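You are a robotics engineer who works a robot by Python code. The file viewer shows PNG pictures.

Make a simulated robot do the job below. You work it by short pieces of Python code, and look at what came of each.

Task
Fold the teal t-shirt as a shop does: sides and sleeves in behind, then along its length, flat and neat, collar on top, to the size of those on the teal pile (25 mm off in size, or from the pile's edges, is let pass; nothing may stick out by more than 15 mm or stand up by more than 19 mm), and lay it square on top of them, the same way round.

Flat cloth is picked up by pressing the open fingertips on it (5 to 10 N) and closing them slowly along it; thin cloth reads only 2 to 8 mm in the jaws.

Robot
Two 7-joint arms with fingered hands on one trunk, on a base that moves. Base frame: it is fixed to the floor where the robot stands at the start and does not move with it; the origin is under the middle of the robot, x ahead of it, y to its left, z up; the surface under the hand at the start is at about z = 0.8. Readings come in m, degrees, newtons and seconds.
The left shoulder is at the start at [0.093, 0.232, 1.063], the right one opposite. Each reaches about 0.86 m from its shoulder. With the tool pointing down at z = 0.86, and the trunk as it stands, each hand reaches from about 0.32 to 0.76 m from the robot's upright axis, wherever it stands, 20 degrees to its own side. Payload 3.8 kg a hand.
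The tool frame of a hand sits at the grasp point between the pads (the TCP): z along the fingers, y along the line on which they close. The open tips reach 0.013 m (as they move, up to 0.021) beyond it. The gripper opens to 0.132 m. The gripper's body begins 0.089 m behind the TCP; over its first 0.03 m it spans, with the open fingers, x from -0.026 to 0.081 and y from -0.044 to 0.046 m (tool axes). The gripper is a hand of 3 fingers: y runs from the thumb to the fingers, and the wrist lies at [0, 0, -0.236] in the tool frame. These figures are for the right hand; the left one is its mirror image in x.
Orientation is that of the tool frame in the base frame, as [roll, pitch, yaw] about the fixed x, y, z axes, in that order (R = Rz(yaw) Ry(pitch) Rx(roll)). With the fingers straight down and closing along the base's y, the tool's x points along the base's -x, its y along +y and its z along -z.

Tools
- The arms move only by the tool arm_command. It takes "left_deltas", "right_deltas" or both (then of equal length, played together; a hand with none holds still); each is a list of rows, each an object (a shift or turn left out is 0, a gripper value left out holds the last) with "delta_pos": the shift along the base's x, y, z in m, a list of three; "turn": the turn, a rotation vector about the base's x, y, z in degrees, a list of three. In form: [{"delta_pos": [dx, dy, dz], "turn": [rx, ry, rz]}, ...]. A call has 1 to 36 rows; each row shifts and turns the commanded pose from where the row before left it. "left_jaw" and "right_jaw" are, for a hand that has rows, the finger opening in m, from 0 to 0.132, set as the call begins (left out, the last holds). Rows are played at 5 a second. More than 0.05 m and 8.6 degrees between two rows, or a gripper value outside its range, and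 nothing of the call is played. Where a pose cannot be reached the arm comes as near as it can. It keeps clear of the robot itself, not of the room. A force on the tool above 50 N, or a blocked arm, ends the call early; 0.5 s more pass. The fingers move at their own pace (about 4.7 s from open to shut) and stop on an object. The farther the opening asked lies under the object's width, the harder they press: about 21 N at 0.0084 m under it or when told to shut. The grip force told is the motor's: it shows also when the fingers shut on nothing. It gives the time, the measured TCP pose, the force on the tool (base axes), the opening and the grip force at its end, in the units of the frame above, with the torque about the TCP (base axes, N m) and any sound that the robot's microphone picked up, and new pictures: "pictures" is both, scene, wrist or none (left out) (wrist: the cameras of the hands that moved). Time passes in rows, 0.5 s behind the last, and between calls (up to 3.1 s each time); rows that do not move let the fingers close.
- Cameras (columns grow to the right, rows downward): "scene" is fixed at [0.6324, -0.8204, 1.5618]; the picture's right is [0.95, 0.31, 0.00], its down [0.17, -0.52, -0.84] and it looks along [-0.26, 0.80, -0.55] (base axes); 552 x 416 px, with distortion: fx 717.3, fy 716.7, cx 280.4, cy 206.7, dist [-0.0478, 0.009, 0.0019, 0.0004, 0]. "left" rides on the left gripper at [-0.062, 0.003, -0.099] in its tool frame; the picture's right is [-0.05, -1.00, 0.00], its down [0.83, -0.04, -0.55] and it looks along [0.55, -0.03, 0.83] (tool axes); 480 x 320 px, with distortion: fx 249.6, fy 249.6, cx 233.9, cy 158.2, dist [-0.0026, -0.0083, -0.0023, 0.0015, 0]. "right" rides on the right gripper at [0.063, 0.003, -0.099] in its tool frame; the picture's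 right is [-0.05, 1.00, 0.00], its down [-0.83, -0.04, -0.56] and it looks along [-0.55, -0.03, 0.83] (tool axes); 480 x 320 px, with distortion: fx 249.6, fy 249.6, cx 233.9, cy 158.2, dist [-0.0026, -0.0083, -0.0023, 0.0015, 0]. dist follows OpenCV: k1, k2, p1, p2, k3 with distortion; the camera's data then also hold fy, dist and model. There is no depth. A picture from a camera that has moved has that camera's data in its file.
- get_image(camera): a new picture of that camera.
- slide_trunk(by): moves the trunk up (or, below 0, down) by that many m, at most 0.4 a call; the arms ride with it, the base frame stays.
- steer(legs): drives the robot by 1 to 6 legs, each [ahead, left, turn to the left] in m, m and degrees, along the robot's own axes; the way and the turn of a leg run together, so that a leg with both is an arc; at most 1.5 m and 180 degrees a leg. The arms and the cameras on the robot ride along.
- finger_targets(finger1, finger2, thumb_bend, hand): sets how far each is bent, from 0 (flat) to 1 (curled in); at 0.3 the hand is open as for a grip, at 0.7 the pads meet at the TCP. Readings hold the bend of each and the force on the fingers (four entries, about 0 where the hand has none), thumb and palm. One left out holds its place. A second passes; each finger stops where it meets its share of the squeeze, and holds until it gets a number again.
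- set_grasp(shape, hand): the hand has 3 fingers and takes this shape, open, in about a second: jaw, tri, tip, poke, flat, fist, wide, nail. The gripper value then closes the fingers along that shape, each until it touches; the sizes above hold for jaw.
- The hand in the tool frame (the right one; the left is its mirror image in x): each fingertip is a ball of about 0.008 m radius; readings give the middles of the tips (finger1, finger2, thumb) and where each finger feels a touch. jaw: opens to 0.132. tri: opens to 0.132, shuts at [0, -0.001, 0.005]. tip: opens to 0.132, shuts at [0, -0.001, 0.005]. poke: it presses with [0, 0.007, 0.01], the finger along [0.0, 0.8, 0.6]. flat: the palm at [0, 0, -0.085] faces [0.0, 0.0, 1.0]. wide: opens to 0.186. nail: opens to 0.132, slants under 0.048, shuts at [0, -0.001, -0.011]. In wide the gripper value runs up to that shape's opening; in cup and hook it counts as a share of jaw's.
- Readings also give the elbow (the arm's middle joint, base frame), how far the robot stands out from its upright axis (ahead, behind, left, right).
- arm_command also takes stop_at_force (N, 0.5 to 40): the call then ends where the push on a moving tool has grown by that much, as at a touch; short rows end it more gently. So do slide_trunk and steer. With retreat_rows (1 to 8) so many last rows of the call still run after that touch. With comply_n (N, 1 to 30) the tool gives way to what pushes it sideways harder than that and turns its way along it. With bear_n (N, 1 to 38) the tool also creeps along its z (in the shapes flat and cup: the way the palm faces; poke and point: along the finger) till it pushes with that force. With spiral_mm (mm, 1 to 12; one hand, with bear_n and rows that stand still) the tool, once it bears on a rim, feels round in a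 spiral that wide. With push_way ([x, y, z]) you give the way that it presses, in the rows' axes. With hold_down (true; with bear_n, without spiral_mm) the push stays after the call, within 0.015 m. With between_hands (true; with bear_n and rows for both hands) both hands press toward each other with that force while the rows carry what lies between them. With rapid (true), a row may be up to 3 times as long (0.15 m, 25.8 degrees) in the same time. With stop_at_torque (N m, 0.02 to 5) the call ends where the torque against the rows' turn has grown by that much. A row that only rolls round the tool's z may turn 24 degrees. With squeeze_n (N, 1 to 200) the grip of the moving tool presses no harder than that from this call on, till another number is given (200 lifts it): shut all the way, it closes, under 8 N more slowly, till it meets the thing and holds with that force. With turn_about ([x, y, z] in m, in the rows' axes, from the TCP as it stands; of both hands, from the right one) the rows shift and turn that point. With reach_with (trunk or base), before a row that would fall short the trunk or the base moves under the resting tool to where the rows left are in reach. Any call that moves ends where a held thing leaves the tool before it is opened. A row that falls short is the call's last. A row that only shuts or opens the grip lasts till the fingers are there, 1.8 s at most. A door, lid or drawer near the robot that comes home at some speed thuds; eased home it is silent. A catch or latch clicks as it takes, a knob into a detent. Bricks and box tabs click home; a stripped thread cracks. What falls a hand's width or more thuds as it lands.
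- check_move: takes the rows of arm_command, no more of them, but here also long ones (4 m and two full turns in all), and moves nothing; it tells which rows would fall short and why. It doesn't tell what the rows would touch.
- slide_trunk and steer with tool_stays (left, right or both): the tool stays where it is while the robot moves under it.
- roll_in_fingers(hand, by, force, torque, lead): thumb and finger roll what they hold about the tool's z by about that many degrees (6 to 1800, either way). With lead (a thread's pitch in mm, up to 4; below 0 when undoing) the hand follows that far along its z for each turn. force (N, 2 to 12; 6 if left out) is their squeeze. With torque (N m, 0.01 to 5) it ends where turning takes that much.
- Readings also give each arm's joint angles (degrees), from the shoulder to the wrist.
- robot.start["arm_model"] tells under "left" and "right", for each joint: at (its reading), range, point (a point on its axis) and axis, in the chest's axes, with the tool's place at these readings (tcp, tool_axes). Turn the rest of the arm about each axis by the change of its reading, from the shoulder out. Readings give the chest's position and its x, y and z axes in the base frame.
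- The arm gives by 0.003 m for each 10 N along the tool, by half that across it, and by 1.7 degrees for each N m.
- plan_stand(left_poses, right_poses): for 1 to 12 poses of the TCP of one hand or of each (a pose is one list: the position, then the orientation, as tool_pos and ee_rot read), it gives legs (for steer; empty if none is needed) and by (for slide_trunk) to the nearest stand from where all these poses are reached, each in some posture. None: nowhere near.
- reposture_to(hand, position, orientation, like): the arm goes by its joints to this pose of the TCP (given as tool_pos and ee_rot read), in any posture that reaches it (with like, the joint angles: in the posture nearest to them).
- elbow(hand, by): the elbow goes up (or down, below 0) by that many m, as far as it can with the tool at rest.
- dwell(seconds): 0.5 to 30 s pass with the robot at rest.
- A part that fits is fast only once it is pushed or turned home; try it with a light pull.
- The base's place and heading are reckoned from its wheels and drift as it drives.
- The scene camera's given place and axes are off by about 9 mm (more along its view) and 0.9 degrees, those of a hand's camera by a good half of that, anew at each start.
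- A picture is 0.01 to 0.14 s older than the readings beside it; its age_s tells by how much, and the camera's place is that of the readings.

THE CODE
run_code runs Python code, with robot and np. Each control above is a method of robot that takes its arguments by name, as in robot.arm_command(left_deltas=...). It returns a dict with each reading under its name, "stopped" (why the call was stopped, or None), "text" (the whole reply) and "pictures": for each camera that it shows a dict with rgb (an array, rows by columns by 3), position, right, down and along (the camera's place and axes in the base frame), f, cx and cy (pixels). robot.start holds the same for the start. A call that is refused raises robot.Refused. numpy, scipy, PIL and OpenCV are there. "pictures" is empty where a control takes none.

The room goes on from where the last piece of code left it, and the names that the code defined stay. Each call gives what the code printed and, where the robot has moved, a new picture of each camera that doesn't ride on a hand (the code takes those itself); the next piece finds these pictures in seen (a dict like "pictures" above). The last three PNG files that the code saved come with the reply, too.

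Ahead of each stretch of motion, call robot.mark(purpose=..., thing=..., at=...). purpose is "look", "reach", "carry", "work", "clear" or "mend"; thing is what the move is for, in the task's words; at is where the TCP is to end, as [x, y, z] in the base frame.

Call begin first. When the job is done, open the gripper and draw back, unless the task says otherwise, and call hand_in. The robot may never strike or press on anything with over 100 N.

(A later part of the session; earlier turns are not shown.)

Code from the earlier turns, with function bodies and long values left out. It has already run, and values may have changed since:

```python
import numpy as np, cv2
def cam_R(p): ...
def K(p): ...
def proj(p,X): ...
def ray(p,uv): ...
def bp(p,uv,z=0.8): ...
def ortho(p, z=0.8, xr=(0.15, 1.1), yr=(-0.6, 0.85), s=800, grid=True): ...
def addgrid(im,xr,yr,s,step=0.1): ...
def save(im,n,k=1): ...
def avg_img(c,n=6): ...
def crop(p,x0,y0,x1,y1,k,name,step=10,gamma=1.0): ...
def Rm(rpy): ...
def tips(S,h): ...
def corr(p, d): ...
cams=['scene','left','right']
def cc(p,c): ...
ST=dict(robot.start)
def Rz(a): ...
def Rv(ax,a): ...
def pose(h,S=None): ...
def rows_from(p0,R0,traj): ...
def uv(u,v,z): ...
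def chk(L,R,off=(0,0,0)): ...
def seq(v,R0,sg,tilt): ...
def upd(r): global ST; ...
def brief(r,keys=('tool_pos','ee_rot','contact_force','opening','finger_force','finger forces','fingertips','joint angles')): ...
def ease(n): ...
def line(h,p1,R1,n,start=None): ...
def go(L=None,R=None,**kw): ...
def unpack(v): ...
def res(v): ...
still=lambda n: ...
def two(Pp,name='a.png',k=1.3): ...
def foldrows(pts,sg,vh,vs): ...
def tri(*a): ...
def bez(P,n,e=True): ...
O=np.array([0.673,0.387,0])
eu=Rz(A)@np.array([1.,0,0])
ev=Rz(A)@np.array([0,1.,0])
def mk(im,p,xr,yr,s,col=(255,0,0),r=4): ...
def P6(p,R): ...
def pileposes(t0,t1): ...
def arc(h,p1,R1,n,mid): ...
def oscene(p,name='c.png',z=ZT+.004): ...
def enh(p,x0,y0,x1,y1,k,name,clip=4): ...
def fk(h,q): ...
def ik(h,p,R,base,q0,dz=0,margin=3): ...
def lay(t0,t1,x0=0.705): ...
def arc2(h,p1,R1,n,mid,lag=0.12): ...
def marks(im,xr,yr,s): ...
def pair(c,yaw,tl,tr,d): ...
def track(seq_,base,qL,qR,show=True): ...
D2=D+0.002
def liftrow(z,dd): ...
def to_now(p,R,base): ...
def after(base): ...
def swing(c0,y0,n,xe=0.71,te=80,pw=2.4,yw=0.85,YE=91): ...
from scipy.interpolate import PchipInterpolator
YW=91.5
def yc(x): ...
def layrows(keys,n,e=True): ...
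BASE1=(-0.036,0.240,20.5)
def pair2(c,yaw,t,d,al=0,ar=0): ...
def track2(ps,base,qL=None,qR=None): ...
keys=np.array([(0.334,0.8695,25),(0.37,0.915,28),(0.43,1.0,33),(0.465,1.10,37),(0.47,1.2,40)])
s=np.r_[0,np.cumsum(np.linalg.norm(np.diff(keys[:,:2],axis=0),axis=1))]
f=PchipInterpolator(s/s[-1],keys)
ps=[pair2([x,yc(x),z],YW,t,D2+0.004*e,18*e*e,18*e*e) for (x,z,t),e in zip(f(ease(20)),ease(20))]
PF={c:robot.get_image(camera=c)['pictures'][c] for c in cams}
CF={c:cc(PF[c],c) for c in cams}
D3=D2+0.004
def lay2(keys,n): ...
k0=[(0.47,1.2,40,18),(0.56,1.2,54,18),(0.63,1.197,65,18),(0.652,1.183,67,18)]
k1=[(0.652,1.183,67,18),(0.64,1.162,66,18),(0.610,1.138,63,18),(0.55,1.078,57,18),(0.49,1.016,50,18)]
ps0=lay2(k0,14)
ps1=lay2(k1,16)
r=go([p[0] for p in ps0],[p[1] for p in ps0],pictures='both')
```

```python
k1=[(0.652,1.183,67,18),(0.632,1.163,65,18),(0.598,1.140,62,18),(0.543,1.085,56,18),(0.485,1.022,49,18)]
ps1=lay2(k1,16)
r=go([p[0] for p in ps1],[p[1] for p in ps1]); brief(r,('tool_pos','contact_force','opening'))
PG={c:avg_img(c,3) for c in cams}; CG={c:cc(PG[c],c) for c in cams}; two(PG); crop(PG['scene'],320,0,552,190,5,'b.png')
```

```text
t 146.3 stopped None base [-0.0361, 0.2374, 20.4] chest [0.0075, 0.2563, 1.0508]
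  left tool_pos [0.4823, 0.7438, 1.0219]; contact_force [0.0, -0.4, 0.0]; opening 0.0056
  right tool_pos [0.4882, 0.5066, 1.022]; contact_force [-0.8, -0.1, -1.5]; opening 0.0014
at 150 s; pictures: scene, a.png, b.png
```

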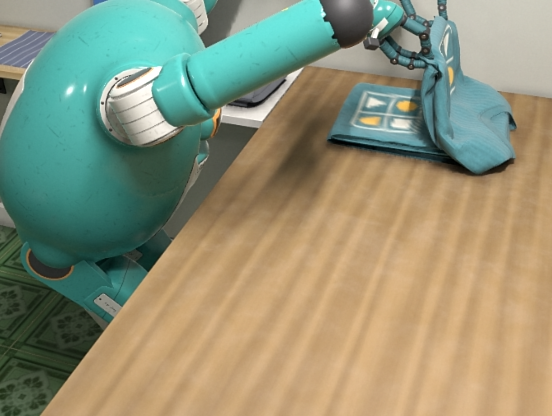

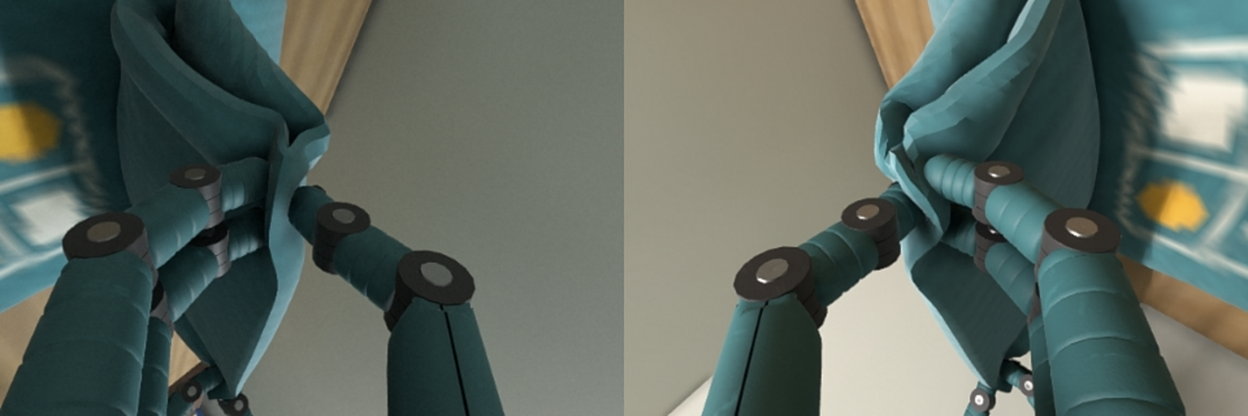

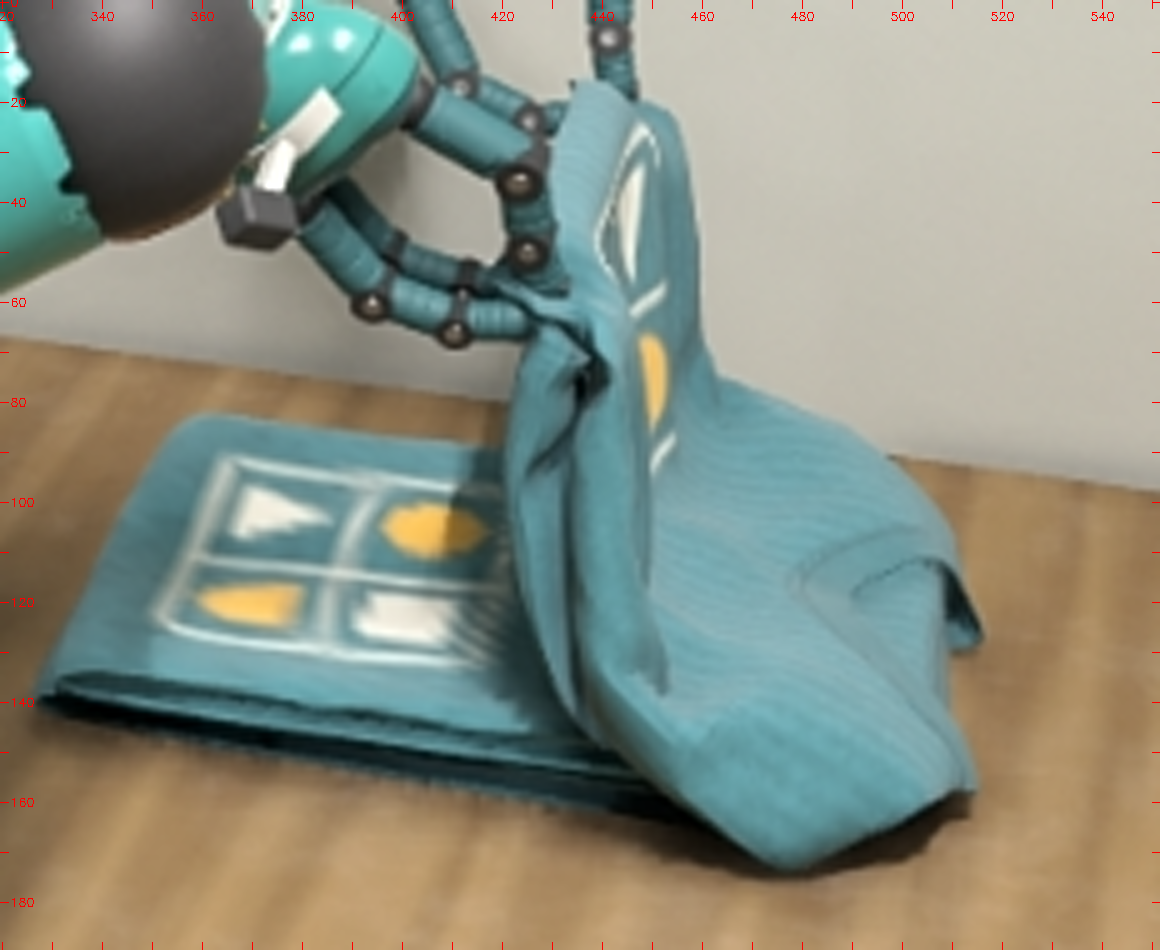

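```python
robot.mark(purpose='mend',thing='teal t-shirt, take it back to the table to make the side folds anew',at=[0.42,0.365,0.85])
keys=[(0.485,1.022,49,18),(0.505,1.07,50,12),(0.515,1.14,51,4),(0.515,1.2,52,0)]
ps=lay2(keys,11)
r=go([p[0] for p in ps],[p[1] for p in ps]); brief(r,('tool_pos','contact_force','opening'))
r=upd(robot.steer(legs=[[0.012,-0.127,-20.2]])); brief(r,('tool_pos','ee_rot','opening','joint angles'))
PH={c:avg_img(c,2) for c in cams}; two(PH)
```

```text
t 152.8 stopped None base [-0.0361, 0.2374, 20.4] chest [0.0075, 0.2567, 1.0497]
  left tool_pos [0.511, 0.7455, 1.1999]; contact_force [-0.7, -0.3, -0.5]; opening 0.0056
  right tool_pos [0.5177, 0.5082, 1.1997]; contact_force [-1.1, -0.6, -1.9]; opening 0.0014
t 155.1 stopped None base [-0.0005, 0.1221, 0.3] chest [0.0447, 0.1219, 1.0497]
  left tool_pos [0.6862, 0.4065, 1.2006]; ee_rot [-128.1, 0.1, -108.7]; opening 0.0056; joint angles [146.4, 81.8, -85.3, 78.3, -79.2, 64.2, 12.7]
  right tool_pos [0.6101, 0.1815, 1.1998]; ee_rot [-127.9, 0.0, -108.4]; opening 0.0014; joint angles [158.6, 24.5, -85.5, 61.6, 75.5, -98.7, -97.6]
at 158 s; pictures: scene, a.png
```

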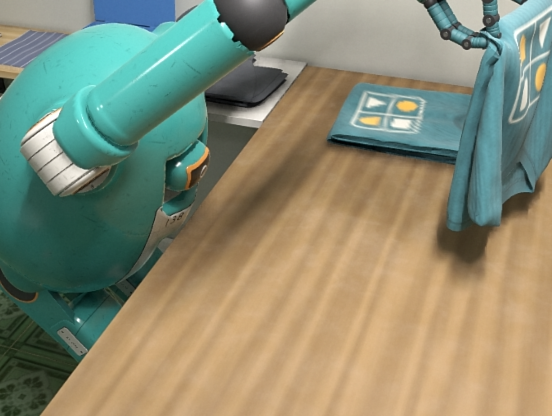

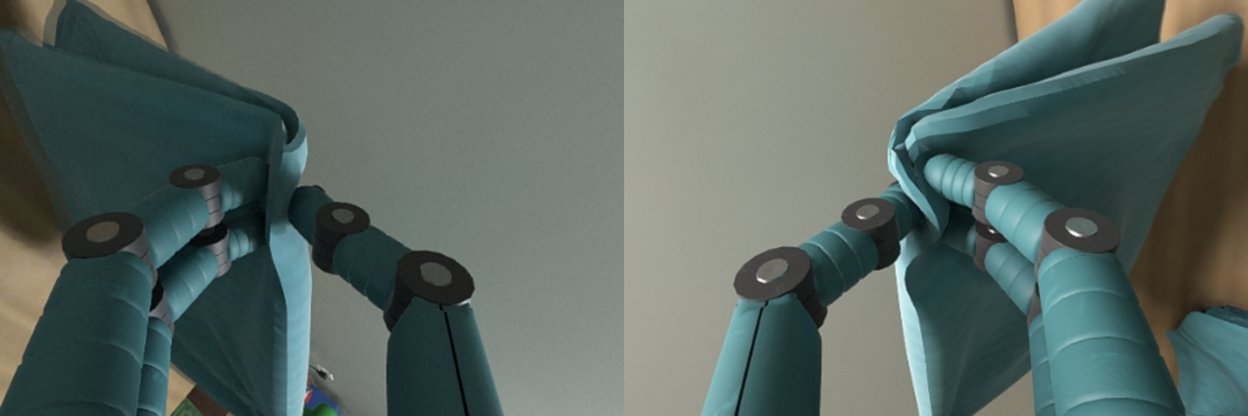

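```python
BASE2=(-0.002,0.1218,0.15); YG=71.0; g=Rz(YG-90)@np.array([1.,0,0]); gl=Rz(YG)@np.array([1.,0,0])
CF_=np.array([0.385,0.25,0]); c0=(pose('left')[0]+pose('right')[0])/2
s0=(c0-CF_)@g; l0=(c0-CF_)@gl; print(s0,l0)
def lay3(keys,n):
    keys=np.array(keys,float); s=np.r_[0,np.cumsum(np.linalg.norm(np.diff(keys[:,:3],axis=0),axis=1))]; f=PchipInterpolator(s/s[-1],keys)
    return [pair2(CF_+a*g+l*gl+[0,0,z],YG,t,D3-0.001) for a,l,z,t in f(ease(n))]
k0=[(s0,l0,1.2,52),(0.30,0.05,1.195,54),(0.325,0.0,1.17,55)]
k1=[(0.325,0,1.17,55),(0.315,0,1.15,54),(0.255,0,1.136,50),(0.238,0,1.108,47),(0.14,0,1.0,33),(0.04,0,0.888,17),(0.01,0,0.855,11),(0.0,0,0.842,9)]
ps0=lay3(k0,11); ps1=lay3(k1,26); track2((ps0+ps1)[3::3],BASE2); pp=(ps0+ps1)[1:]; chk([p[0] for p in pp],[p[1] for p in pp])
```

```text
0.2344882143728453 0.1272760771717707
   [0.67 0.24 1.2 ] [146.  75. -86.  76. -82.  61.  18.] 0.0 [0.3  0.55 1.22] | [157.  32. -87.  68.  74. -97. -98.] 0.0
   [0.69 0.19 1.19] [146.  69. -87.  75. -85.  59.  23.] 0.0 [0.31 0.53 1.22] | [155.  40. -87.  76.  72. -95. -98.] 0.0
   [0.69 0.15 1.18] [145.  66. -88.  77. -90.  56.  30.] 0.0 [0.33 0.51 1.22] | [153.  48. -88.  84.  70. -93. -97.] 0.0
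   [0.68 0.15 1.15] [144.  67. -89.  83. -92.  55.  35.] 0.0 [0.33 0.52 1.22] | [151.  50. -89.  90.  70. -93. -93.] 0.0
   [0.64 0.16 1.14] [146.  73. -90.  93. -91.  58.  38.] 0.0 [0.3  0.54 1.22] | [153.  50. -87.  96.  75. -97. -87.] 0.0
   [0.6  0.17 1.1 ] [146.  78. -91. 101. -90.  61.  41.] 0.0 [0.29 0.56 1.21] | [151.  50. -86. 102.  79. -99. -81.] 0.0
   [0.56 0.19 1.05] [144.  82. -93. 110. -90.  63.  43.] 0.0 [0.27 0.58 1.2 ] | [149.  49. -85. 108.  84. -98. -73.] 0.0
   [0.52 0.2  1.  ] [143.  86. -94. 118. -88.  65.  45.] 0.0 [0.26 0.6  1.19] | [146.  47. -84. 114.  89. -97. -64.] 0.0
   [0.48 0.22 0.95] [140.  89. -97. 125. -88.  66.  47.] 0.0 [0.25 0.61 1.18] | [142.  44. -84. 119.  92. -94. -57.] 0.0
   [0.44 0.23 0.91] [ 138.   91. -100.  130.  -88.   66.   48.] 0.0 [0.24 0.62 1.17] | [138.  41. -84. 122.  93. -90. -51.] 0.0
   [0.41 0.24 0.87] [ 135.   92. -102.  132.  -88.   67.   49.] 0.0 [0.24 0.62 1.16] | [134.  39. -84. 124.  93. -86. -47.] 0.0
   [0.38 0.25 0.84] [ 133.   92. -104.  134.  -88.   67.   49.] 0.0 [0.24 0.62 1.16] | [130.  37. -85. 125.  92. -83. -45.] 0.0
every row is in reach
left fingertips at the last pose, as now bent (base frame): [[0.415, 0.378, 0.835], [0.408, 0.355, 0.835], [0.43, 0.36, 0.839]]
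right fingertips at the last pose, as now bent (base frame): [[0.336, 0.13, 0.836], [0.343, 0.153, 0.837], [0.355, 0.136, 0.84]]
at 158 s; pictures: scene
```

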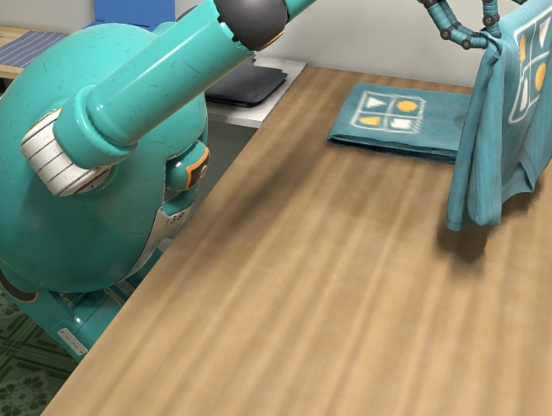

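```python
r=go([p[0] for p in ps0],[p[1] for p in ps0])
r=go([p[0] for p in ps1],[p[1] for p in ps1]); brief(r,('tool_pos','contact_force','opening'))
PI={c:avg_img(c,4) for c in cams}; CI={c:cc(PI[c],c) for c in cams}; two(PI); crop(PI['scene'],250,130,552,350,4,'b.png')
xr=(0.2,0.85); yr=(-0.15,0.55); save(ortho(CI['scene'],0.815,xr,yr,1400),'c.png')
```

```text
t 167.0 stopped None base [-0.0005, 0.1219, 0.3] chest [0.0439, 0.1223, 1.0531]
  left tool_pos [0.423, 0.3615, 0.8422]; contact_force [0.1, -0.3, 0.7]; opening 0.0056
  right tool_pos [0.346, 0.1381, 0.8427]; contact_force [0.0, 0.3, -0.3]; opening 0.0014
at 167 s; pictures: scene, a.png, b.png, c.png
```

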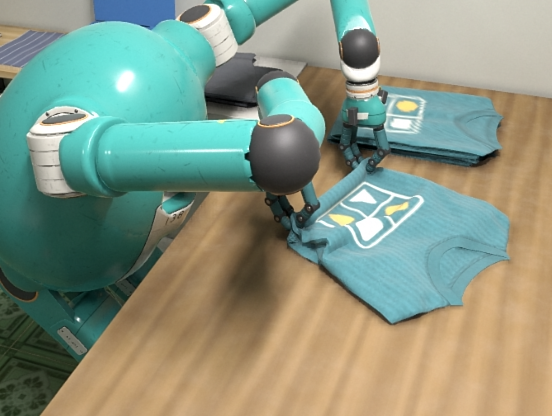

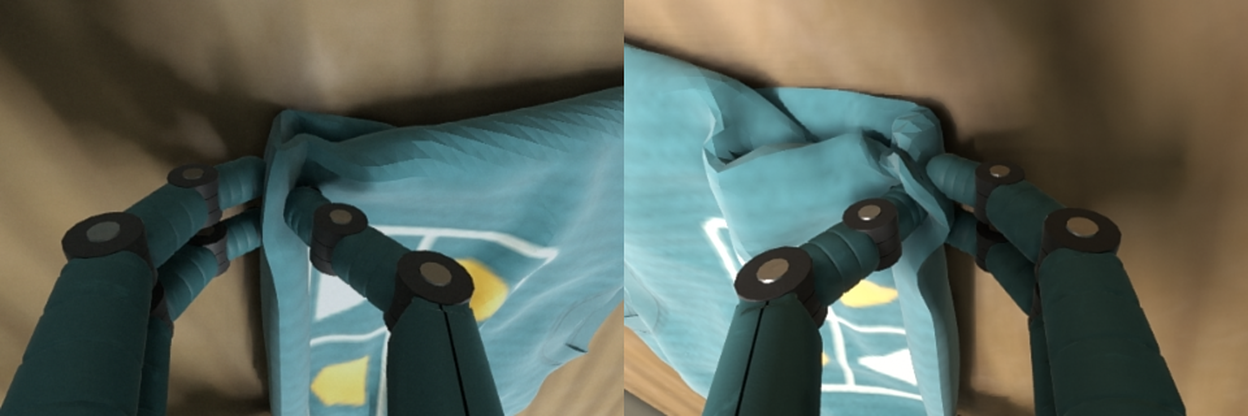

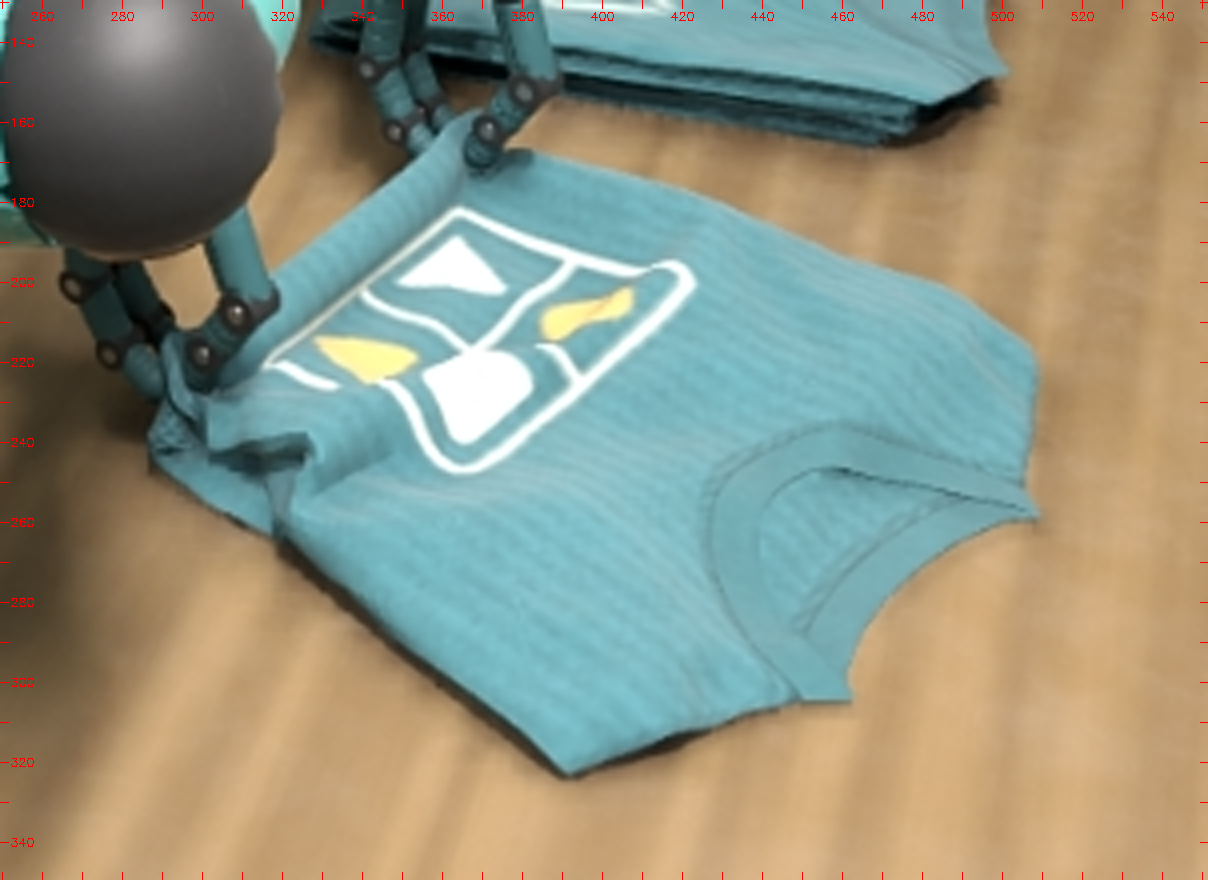

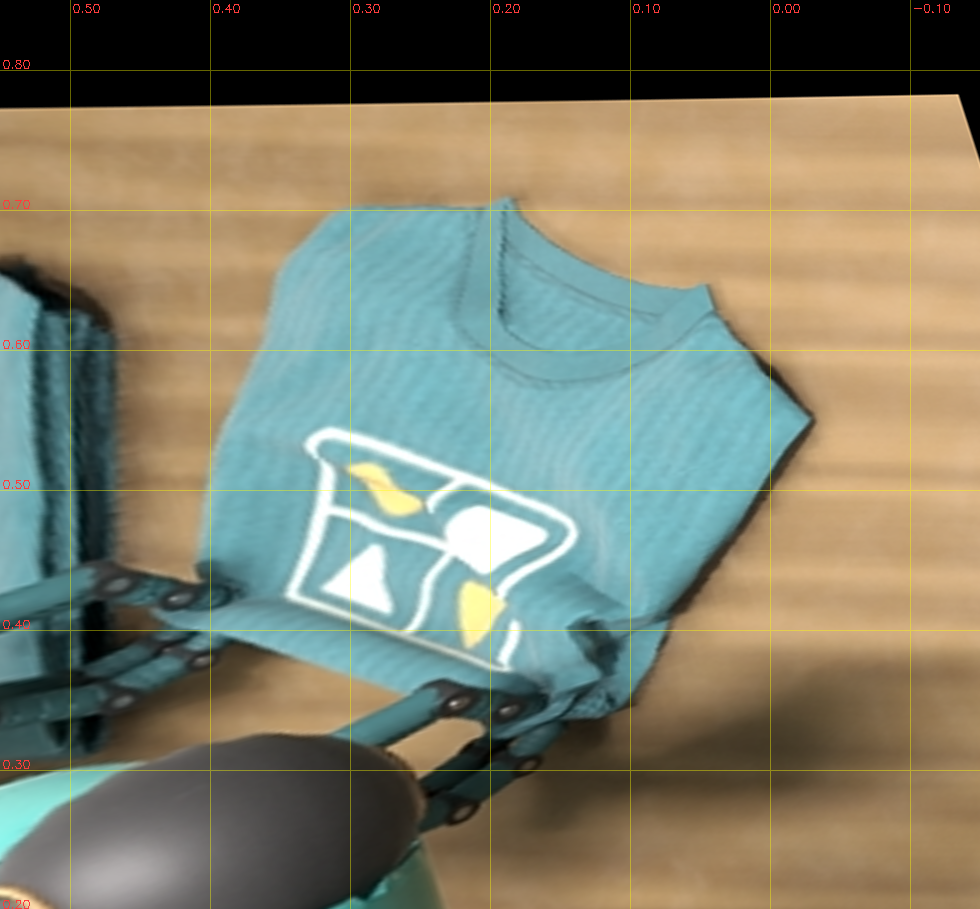

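```python
PJ={c:avg_img(c,6) for c in cams}
CJ={c:cc(PJ[c],c) for c in cams}
save(PJ['scene']['rgb'],'a.png',2)
two(PJ,'b.png',1.6)
im=ortho(CJ['scene'],0.815,(0.15,0.9),(-0.3,0.9),900)
save(im,'c.png')
print(ST['text'])
```

```text
t: 167.0
left_tool_pos: [0.423, 0.3615, 0.8422]
left_ee_rot: [-170.8, 0.3, -108.9]
left_contact_force: [0.1, -0.3, 0.7]
left_ft_torque: [-0.05, -0.04, 0.02]
left_opening: 0.0056
left_finger_force: 20.7
left_shape: jaw
left_bend: [0.66, 0.67, 0.72]
left_finger forces: [0.1, 0.1, 0.0, 0.0, 0.0, 0.1]
left_fingertips: [[-0.0125, 0.0148, 0.0062], [0.0111, 0.0125, 0.0045], [-0.0004, -0.0061, 0.0031]]
left_joint angles: [132.0, 90.9, -104.5, 133.8, -89.1, 66.9, 49.9]
left_elbow: [0.246, 0.6219, 1.16]
right_tool_pos: [0.346, 0.1381, 0.8427]
right_ee_rot: [-170.8, 0.5, -109.0]
right_contact_force: [0.0, 0.3, -0.3]
right_ft_torque: [-0.01, -0.06, 0.02]
right_opening: 0.0014
right_finger_force: 20.8
right_shape: jaw
right_bend: [0.7, 0.7, 0.7]
right_finger forces: [0.0, 0.0, 0.1, 0.0, 0.0, 0.0]
right_fingertips: [[0.012, 0.0069, 0.0051], [-0.0125, 0.0079, 0.0044], [0.0003, -0.0081, 0.0029]]
right_joint angles: [129.0, 36.9, -84.4, 125.1, 90.9, -83.8, -44.7]
right_elbow: [0.4068, -0.1278, 1.1351]
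left joints allow a turn about the tool's z of: [220.0, -120.0]
right joints allow a turn about the tool's z of: [230.0, -120.0]
trunk travel left (down, up): [-0.351, 0.131]
robot x, y, heading: [-0.0005, 0.1219, 0.3]
stands out: [0.48, 0.28, 0.57, 0.32]
chest position: [0.0439, 0.1223, 1.0531]
chest axes: [[0.8769, 0.0045, -0.4806], [-0.0052, 1.0, 0.0], [0.4806, 0.0025, 0.8769]]
at 167 s; pictures: a.png, b.png, c.png
```

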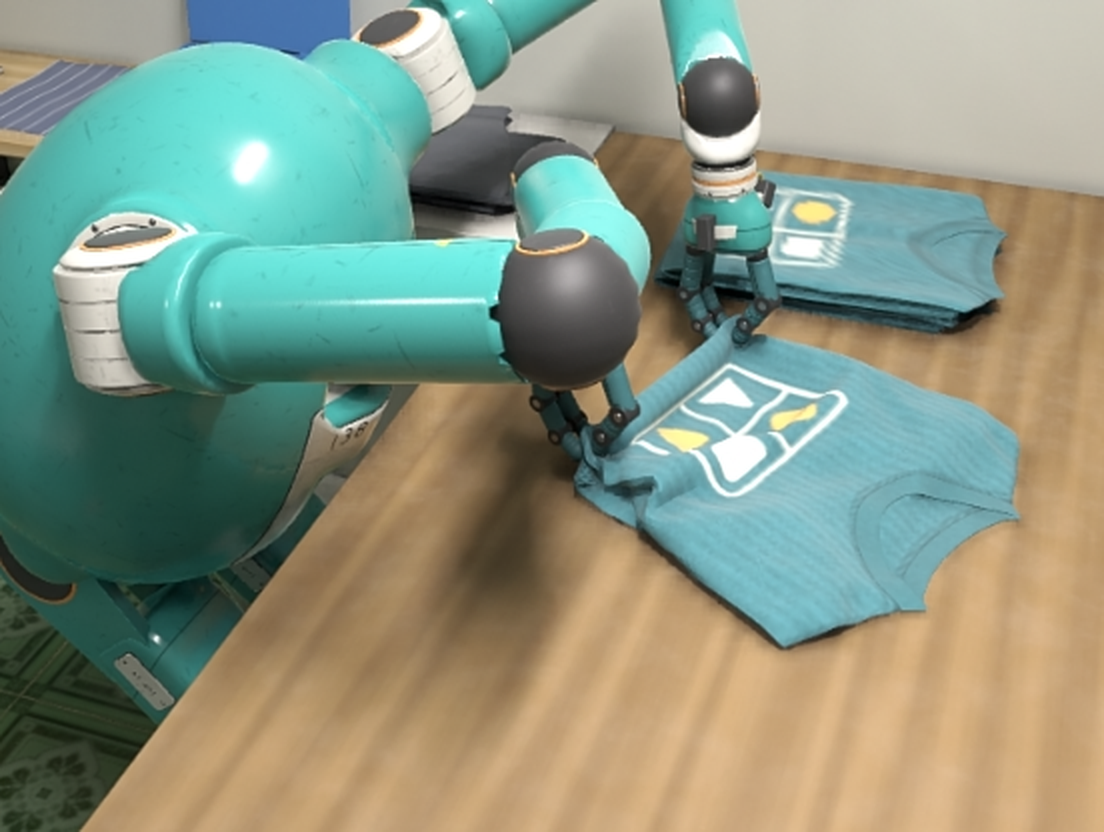

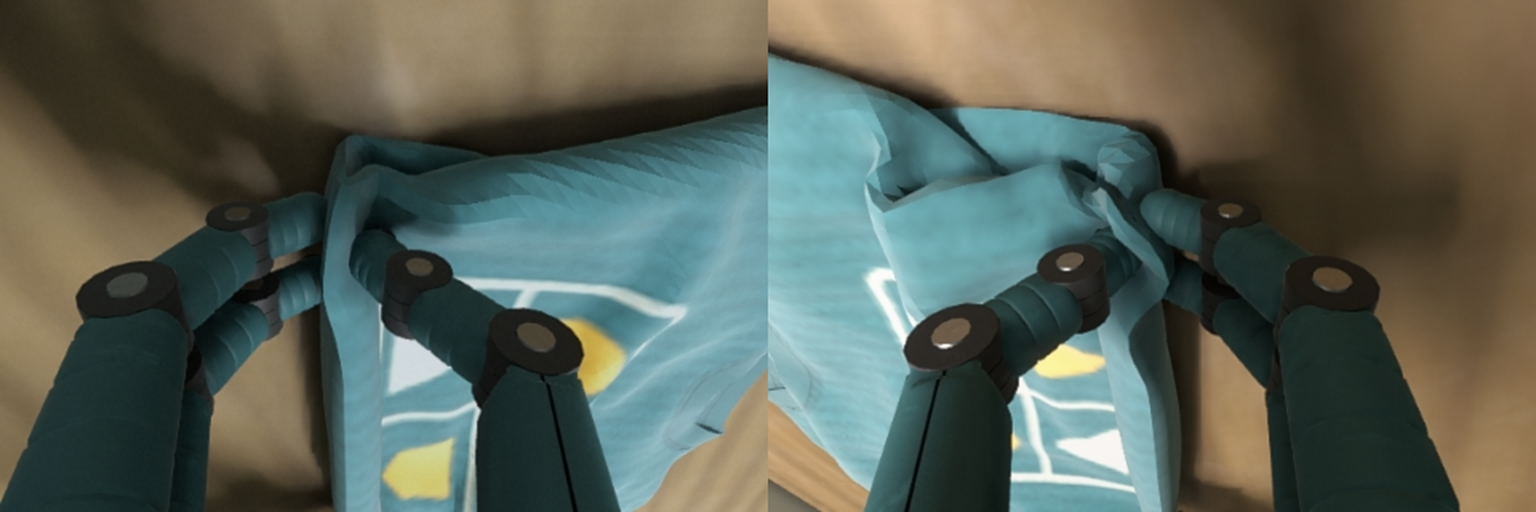

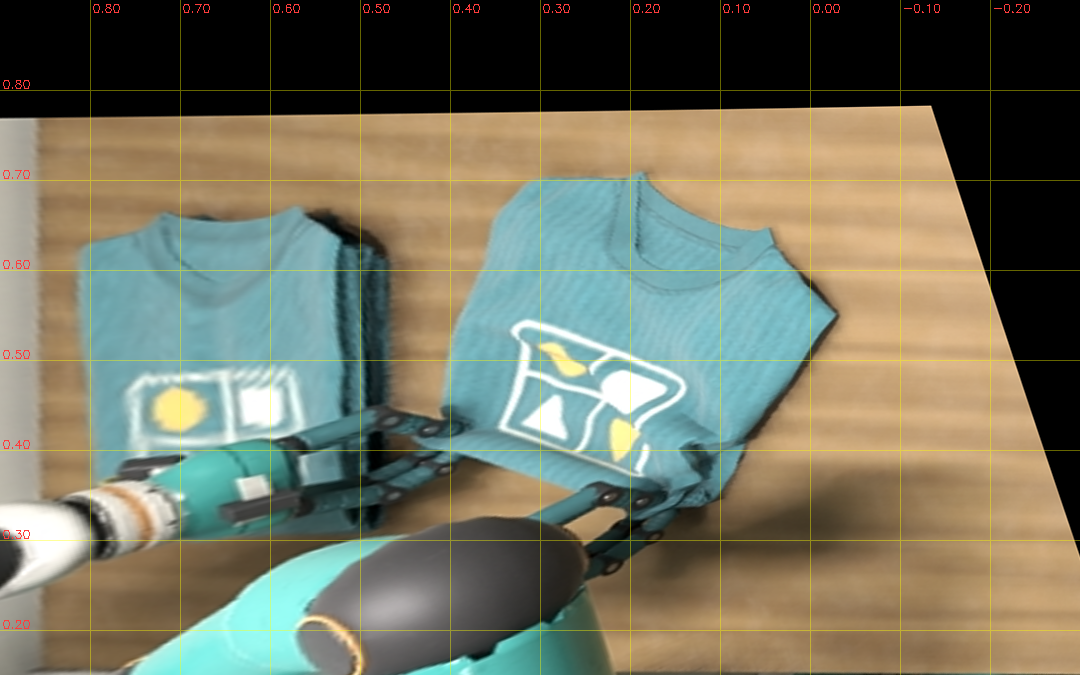

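```python
import time, os, shutil, sys, scipy
print(os.cpu_count(), sys.version, np.__version__, scipy.__version__, cv2.__version__)
print([ (c,shutil.which(c)) for c in ('gcc','cc','clang','g++')])
try:
    import numba; print('numba',numba.__version__)
except Exception as e: print(e)
a=np.random.rand(8000,3); t=time.time()
for i in range(1000): b=np.cross(a,a[::-1])
print(time.time()-t)
```

```text
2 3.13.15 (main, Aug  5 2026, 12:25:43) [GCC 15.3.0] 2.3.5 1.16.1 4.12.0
[('gcc', None), ('cc', None), ('clang', None), ('g++', None)]
No module named 'numba'
0.130096435546875
at 167 s; pictures: none, as the robot has not moved
```

```python
p0=cc(robot.start['pictures']['scene'],'scene')
save(robot.start['pictures']['scene']['rgb'],'a.png',2)
save(ortho(p0,0.807,(0.1,0.9),(-0.45,0.9),900),'b.png')
print(O,eu,ev)
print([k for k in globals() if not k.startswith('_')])
```

```text
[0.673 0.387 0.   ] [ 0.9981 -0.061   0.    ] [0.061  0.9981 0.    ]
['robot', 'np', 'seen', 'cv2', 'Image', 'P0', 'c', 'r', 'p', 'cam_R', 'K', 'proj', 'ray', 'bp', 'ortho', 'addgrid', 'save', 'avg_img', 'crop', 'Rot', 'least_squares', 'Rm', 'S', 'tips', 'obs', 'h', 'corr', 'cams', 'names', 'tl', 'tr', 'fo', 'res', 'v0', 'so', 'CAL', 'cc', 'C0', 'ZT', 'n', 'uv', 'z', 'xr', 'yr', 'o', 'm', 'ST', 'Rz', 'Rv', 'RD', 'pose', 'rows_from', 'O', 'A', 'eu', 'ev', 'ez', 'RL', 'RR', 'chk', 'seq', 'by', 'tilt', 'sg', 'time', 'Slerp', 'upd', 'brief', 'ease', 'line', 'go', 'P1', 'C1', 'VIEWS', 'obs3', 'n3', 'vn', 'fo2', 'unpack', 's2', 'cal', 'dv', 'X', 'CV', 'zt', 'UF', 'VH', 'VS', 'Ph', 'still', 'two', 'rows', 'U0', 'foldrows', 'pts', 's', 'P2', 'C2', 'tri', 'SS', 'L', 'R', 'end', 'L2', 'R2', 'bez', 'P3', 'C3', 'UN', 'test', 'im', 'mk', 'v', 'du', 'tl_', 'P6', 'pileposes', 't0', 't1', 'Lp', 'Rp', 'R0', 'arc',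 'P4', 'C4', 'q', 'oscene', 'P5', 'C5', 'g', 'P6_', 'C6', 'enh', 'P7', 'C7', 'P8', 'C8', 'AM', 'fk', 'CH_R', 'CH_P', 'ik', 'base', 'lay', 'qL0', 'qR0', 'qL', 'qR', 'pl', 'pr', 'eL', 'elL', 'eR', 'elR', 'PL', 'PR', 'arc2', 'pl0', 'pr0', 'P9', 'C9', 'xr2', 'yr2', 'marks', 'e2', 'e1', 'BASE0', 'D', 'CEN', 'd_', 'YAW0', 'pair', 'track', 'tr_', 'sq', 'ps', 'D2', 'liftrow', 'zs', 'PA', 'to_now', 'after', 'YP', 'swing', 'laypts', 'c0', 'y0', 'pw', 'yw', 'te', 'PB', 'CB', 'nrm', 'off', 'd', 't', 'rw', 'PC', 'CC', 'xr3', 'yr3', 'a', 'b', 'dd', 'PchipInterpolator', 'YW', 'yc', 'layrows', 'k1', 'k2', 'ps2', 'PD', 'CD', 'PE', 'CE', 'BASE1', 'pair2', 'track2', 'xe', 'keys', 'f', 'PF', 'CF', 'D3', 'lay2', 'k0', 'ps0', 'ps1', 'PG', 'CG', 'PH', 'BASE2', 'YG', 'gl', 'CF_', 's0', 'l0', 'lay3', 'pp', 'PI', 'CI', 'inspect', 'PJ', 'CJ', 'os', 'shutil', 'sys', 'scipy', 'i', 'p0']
at 167 s; pictures: a.png, b.png
```

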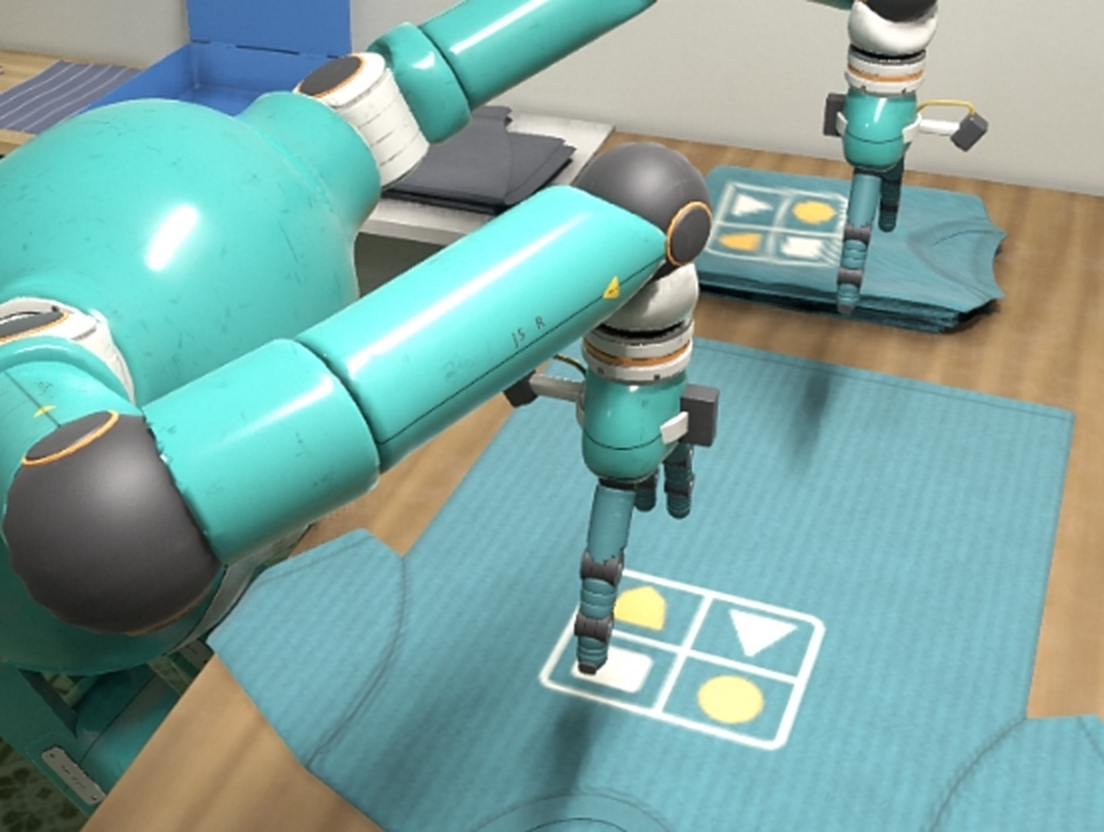

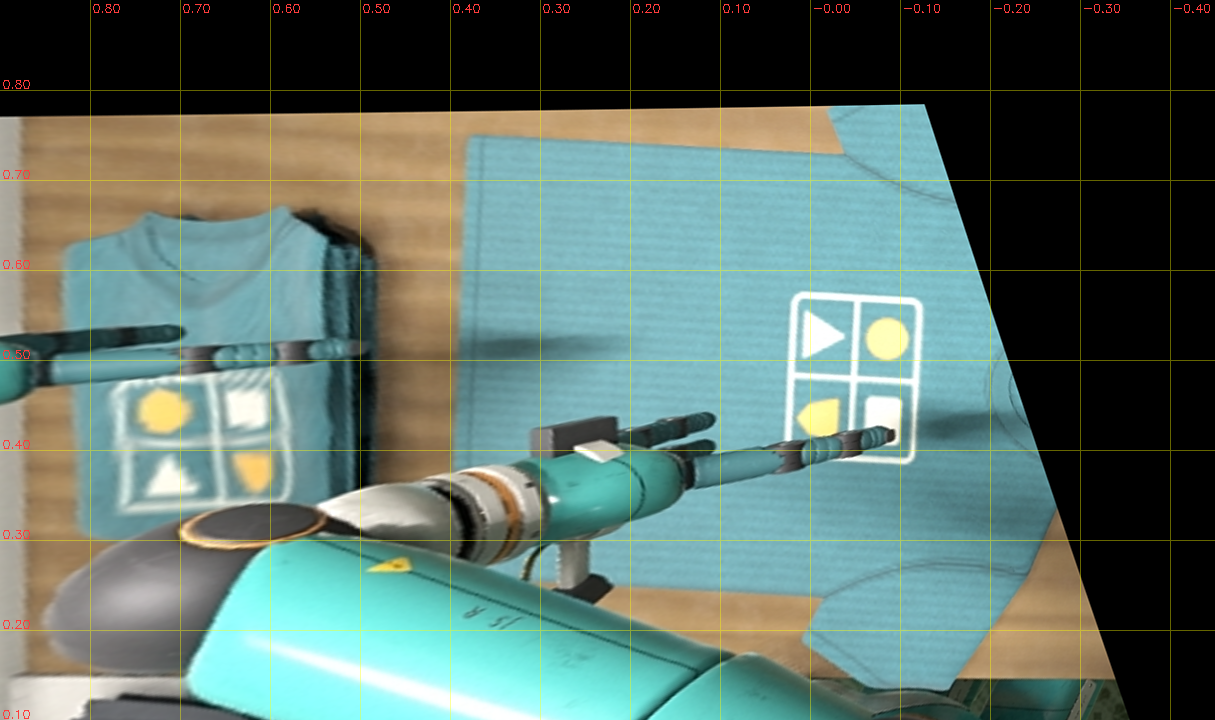

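```python
src='''
import numpy as np, scipy.sparse as sp, cv2, time, copy
from scipy.spatial import Delaunay, cKDTree
from scipy.interpolate import PchipInterpolator
HALF=[(0,0),(0.246,0),(0.246,-0.41),(0.292,-0.388),(0.3745,-0.53),(0.209,-0.643),(0.088,-0.688),(0.076,-0.703),(0.04,-0.686),(0,-0.679)]
OUT=np.array(HALF+[(-u,v) for u,v in HALF[-2:0:-1]])
def inside(P,m=0):
    c=(OUT*1000).astype(np.float32).reshape(-1,1,2)
    return np.array([cv2.pointPolygonTest(c,(float(p[0]*1000),float(p[1]*1000)),True)>m*1000 for p in P])
def mesh(s):
    B=[]
    for a,b in zip(OUT,np.roll(OUT,-1,0)):
        n=max(1,int(round(np.linalg.norm(b-a)/s))); B+=[a+(b-a)*i/n for i in range(n)]
    G=np.array([(i*s,-j*s) for i in range(-40,41) for j in range(0,70)])
    G=G[inside(G,0.55*s)]; ij=np.round(G/s).astype(int)
    G2=G.copy(); G2[:,0]+=1e-5*((ij[:,0]+ij[:,1])%2*2-1)*((ij[:,1])%2*2-1)
    U=np.r_[np.array(B),G2]; T=Delaunay(U).simplices; T=T[inside(U[T].mean(1),0.0005)]
    a=U[T[:,1]]-U[T[:,0]]; b=U[T[:,2]]-U[T[:,0]]; A=(a[:,0]*b[:,1]-a[:,1]*b[:,0])/2
    T[A<0]=T[A<0][:,::-1]; A=abs(A); k=A>0.05*s*s
    return U,T[k],A[k]
def dot(a,b): return np.einsum('ij,ij->i',a,b)
class Cloth:
    def __init__(S,s=0.014,c=0.014,k=120,rho=0.3,mu_c=0.5,mu_t=0.5,h=0.004,air=2.5):
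        S.s,S.k,S.mu_c,S.mu_t,S.h,S.air=s,k,mu_c,mu_t,h,air
        U,T,A=mesh(s); S.U,S.T=U,T; N=S.N=len(U); m=np.zeros(N); np.add.at(m,T.ravel(),np.repeat(A/3,3))
        S.mg=m*rho*9.81; S.m=np.maximum(m,0.9*s*s)*rho
        E={}
        for ti,t in enumerate(T):
            for i in range(3): E.setdefault(tuple(sorted((t[i],t[(i+1)%3]))),[]).append((t[(i+2)%3],ti))
        e=np.array(list(E)); ne=len(e)
        S.D=sp.csr_matrix((np.tile([1.,-1],ne),(np.repeat(np.arange(ne),2),e.ravel())),shape=(ne,N)); S.DT=S.D.T.tocsr(); S.l0=np.linalg.norm(S.D@U,axis=1)
        cot=lambda a,b:(a@b)/abs(a[0]*b[1]-a[1]*b[0]); r=[];cc=[];w=[];n=0
        for (i,j),o in E.items():
            if len(o)<2: continue
            (k_,t0),(l,t1)=o; e0=U[j]-U[i]
            c1=cot(e0,U[k_]-U[i]);c2=cot(e0,U[l]-U[i]);c3=cot(-e0,U[k_]-U[j]);c4=cot(-e0,U[l]-U[j])
            r+=[n]*4; cc+=[i,j,k_,l]; w+=list(np.array([c3+c4,c1+c2,-c1-c3,-c2-c4])/np.sqrt(A[t0]+A[t1])); n+=1
        Kq=sp.csr_matrix((w,(r,cc)),shape=(n,N)); S.Q=(Kq.T@Kq).tocsr()*(rho*9.81*c**3)
        S.dt=0.62*np.sqrt(S.m.min()/k)
        S.x=np.c_[U,np.full(N,h/2)]; S.v=np.zeros((N,3)); S.pins=[]; S.ft=np.zeros((N,3)); S.mem=np.zeros((2*N,3)); S.key=np.zeros(0,int); S.tan=np.zeros((0,3)); S.t=0
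        S.VT=sp.csr_matrix((np.ones(T.size),(T.ravel(),np.repeat(np.arange(len(T)),3))),shape=(N,len(T))); S.UC=U[T].mean(1); S.floor=lambda x:0*x[:,2]; S.snaps=[]
        S.ut=cKDTree(S.UC)
    def bary(S,uv):
        best=None
        for t in S.ut.query(uv,8)[1]:
            P=S.U[S.T[t]]; b=np.linalg.solve(np.r_[P.T,[[1,1,1]]],[uv[0],uv[1],1])
            if best is None or b.min()>best[1].min(): best=(t,b)
        w=np.zeros(S.N); w[S.T[best[0]]]=best[1]; return w
    def at(S,u,v): return S.bary((u,v))@S.x
    def detect(S):
        x,T=S.x,S.T; S.mem[:]=0; S.mem[S.key]=S.tan
        a=x[T[:,0]];e1=x[T[:,1]]-a;e2=x[T[:,2]]-a; n=np.cross(e1,e2); vn=S.VT@n; n/=np.linalg.norm(n,axis=1)[:,None]+1e-12
        pr=cKDTree(x).sparse_distance_matrix(cKDTree(a+(e1+e2)/3),S.s*0.85+0.002,output_type='ndarray'); i=pr['i'];t=pr['j']
        du=S.U[i]-S.UC[t]; k=dot(du,du)>(1.7*S.s)**2; i=i[k];t=t[k]
        p=x[i]-a[t];E1=e1[t];E2=e2[t];nn=n[t]; d=dot(p,nn)
        a11=dot(E1,E1);a12=dot(E1,E2);a22=dot(E2,E2);b1=dot(p,E1);b2=dot(p,E2);de=a11*a22-a12*a12+1e-18
        u=(a22*b1-a12*b2)/de;v=(a11*b2-a12*b1)/de;mn=np.minimum(np.minimum(u,v),1-u-v)
        k=(mn>-0.08)&(abs(d)<S.h+0.003); i,t,u,v,d,nn,mn=i[k],t[k],u[k],v[k],d[k],nn[k],mn[k]
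        nn=nn*np.sign(d)[:,None]; key=2*i+(dot(nn,vn[i])>0); o=np.lexsort((abs(d)-np.minimum(mn,0)*0.01,key)); f=o[np.r_[True,np.diff(key[o])>0]] if len(o) else o
        i,t,u,v,nn,key=i[f],t[f],u[f],v[f],nn[f],key[f]; M=len(i)
        S.C=sp.csr_matrix((np.c_[np.ones(M),u+v-1,-u,-v].ravel(),np.c_[i,T[t]].ravel(),np.arange(M+1)*4),shape=(M,S.N)); S.CT=S.C.T.tocsr(); S.n=nn;S.key=key;S.tan=S.mem[key].copy()
        S.fl=S.floor(x)+S.h/2
    def run(S,dur,target=None,snap=None):
        dt=S.dt; ns=int(dur/dt); x,v=S.x,S.v; kc=0.12*S.k; m=S.m[:,None]; m0=S.m.min(); cd=0.05*m0/dt; nxt=0
        W=sp.csr_matrix(np.array(S.pins)) if len(S.pins) else None
        if W is not None: WT=W.T.tocsr()
        for it in range(ns):
            if it%20==0:
                S.detect()
                if W is not None: g0=target(it/ns); g1=target(min(1,(it+20)/ns))
                if snap and it*dt>=nxt: S.snaps.append(x.copy()); nxt+=snap
            y=x+v*(0.03*m0/dt/S.k*3)
            d=S.D@y; l=np.sqrt(dot(d,d)); F=-(S.DT@(d*(S.k*(1-S.l0/l))[:,None]))-S.Q@(x+v*0.004)
            F[:,2]-=S.mg; F-=S.air*m*v
            if len(S.key):
                rv=S.C@v; n=S.n; vn=dot(rv,n); pen=S.h-dot(S.C@x,n); fn=np.maximum(kc*pen-cd*vn,0)*(pen>0)
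                tn=S.tan-(0.5*kc*dt)*rv; tn-=n*dot(tn,n)[:,None]; tn*=np.minimum(1,S.mu_c*fn/(np.sqrt(dot(tn,tn))+1e-12))[:,None]; S.tan=tn
                F+=S.CT@(tn+n*fn[:,None])
            pen=np.minimum(S.fl-x[:,2],0.002); fn=np.maximum(2*kc*pen-3*cd*v[:,2],0)*(pen>0); ft=S.ft-(kc*dt)*v; ft[:,2]=0
            ft*=np.minimum(1,S.mu_t*fn/(np.sqrt(dot(ft,ft))+1e-12))[:,None]; S.ft=ft; F+=ft; F[:,2]+=fn
            if W is not None:
                fp=0.8*S.k*(g0+(g1-g0)*((it%20)/20)-W@y); S.fp=fp; F+=WT@fp
            v+=F*(dt/m); x+=v*dt
        S.t+=dur
    def layers(S,p,r=0.004):
        # material points under the table point p
        x,T=S.x,S.T; a=x[T[:,0],:2];e1=x[T[:,1],:2]-a;e2=x[T[:,2],:2]-a;q=np.array(p[:2])-a; de=e1[:,0]*e2[:,1]-e1[:,1]*e2[:,0]+1e-15
        u=(q[:,0]*e2[:,1]-q[:,1]*e2[:,0])/de;v=(e1[:,0]*q[:,1]-e1[:,1]*q[:,0])/de; o=[]
        for t in np.where((u>=0)&(v>=0)&(u+v<=1))[0]:
            b=np.array([1-u[t]-v[t],u[t],v[t]]); o.append((b@x[T[t],2],b@S.U[T[t]]))
        return [q for z,q in sorted(o,key=lambda a:-a[0])]
def render(S,x,az,el,c,s=600,W=420,H=420):
    az,el=np.radians([az,el]); f=np.array([np.cos(az)*np.cos(el),np.sin(az)*np.cos(el),-np.sin(el)]); r=np.array([np.sin(az),-np.cos(az),0]); d=np.cross(f,r)
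    P=(x-c)@np.array([r,d,f]).T; T=S.T; n=np.cross(x[T[:,1]]-x[T[:,0]],x[T[:,2]]-x[T[:,0]]); n/=np.linalg.norm(n,axis=1)[:,None]+1e-12
    im=np.full((H,W,3),235,np.uint8); q=((P[:,:2]*s+[W/2,H/2])*16).astype(np.int32); fr=n@f<0; li=-f*0.8-d*0.45+r*0.4; sh=0.35+0.65*abs(n@li)/np.linalg.norm(li)
    au=abs(S.UC[:,0]); col=np.where(fr[:,None],[70,170,185],[230,150,80]).astype(float); col[au>0.135]*=0.8; col[au>0.246]*=0.75; col[(S.UC[:,1]<-0.66)&(au<0.09)]=[250,250,120]
    if el>1.5: sh=sh*(0.75+0.25*np.clip((x[T,2].mean(1)-x[:,2].min())/0.03,0,1.4))
    col=np.clip(col*sh[:,None],0,255)
    for t in np.argsort(-P[T,2].mean(1)): cv2.fillConvexPoly(im,q[T[t]],col[t].tolist(),8,4)
    return im
'''
exec(src)
Sm=Cloth(); print(Sm.N,len(Sm.T),Sm.dt,Sm.mg.sum())
def folded(S,uf=0.135):
    U=S.U; x=S.x; au=abs(U[:,0]); sg=np.sign(U[:,0]); h=S.h; r=0.004
    # face up; flaps under
    s=au-(uf-np.pi*r/2); a=np.clip(s/r,0,np.pi); rest=np.maximum(s-np.pi*r,0)
    x[:,0]=sg*(np.minimum(au,uf-np.pi*r/2)+r*np.sin(a)-rest); x[:,1]=U[:,1]
    x[:,2]=0.016-r*(1-np.cos(a))-np.where(sg>0,np.clip(rest/0.05,0,1)*0.005,0)
    S.v[:]=0
folded(Sm); t=time.time(); Sm.run(0.6); print(time.time()-t, Sm.x.min(0),Sm.x.max(0),abs(Sm.v).max())
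save(np.hstack([render(Sm,Sm.x,0,90,[0,-0.35,0],550),render(Sm,Sm.x,0,-90,[0,-0.35,0],550),render(Sm,Sm.x,-90,8,[0,-0.1,0],1300)]),'a.png')
```

```text
1973 3758 0.000411728551353923 1.0713564765
1.5543434619903564 [-0.1344 -0.7025  0.0018] [0.134  0.     0.0164] 0.004758214632376545
at 167 s; pictures: a.png
```

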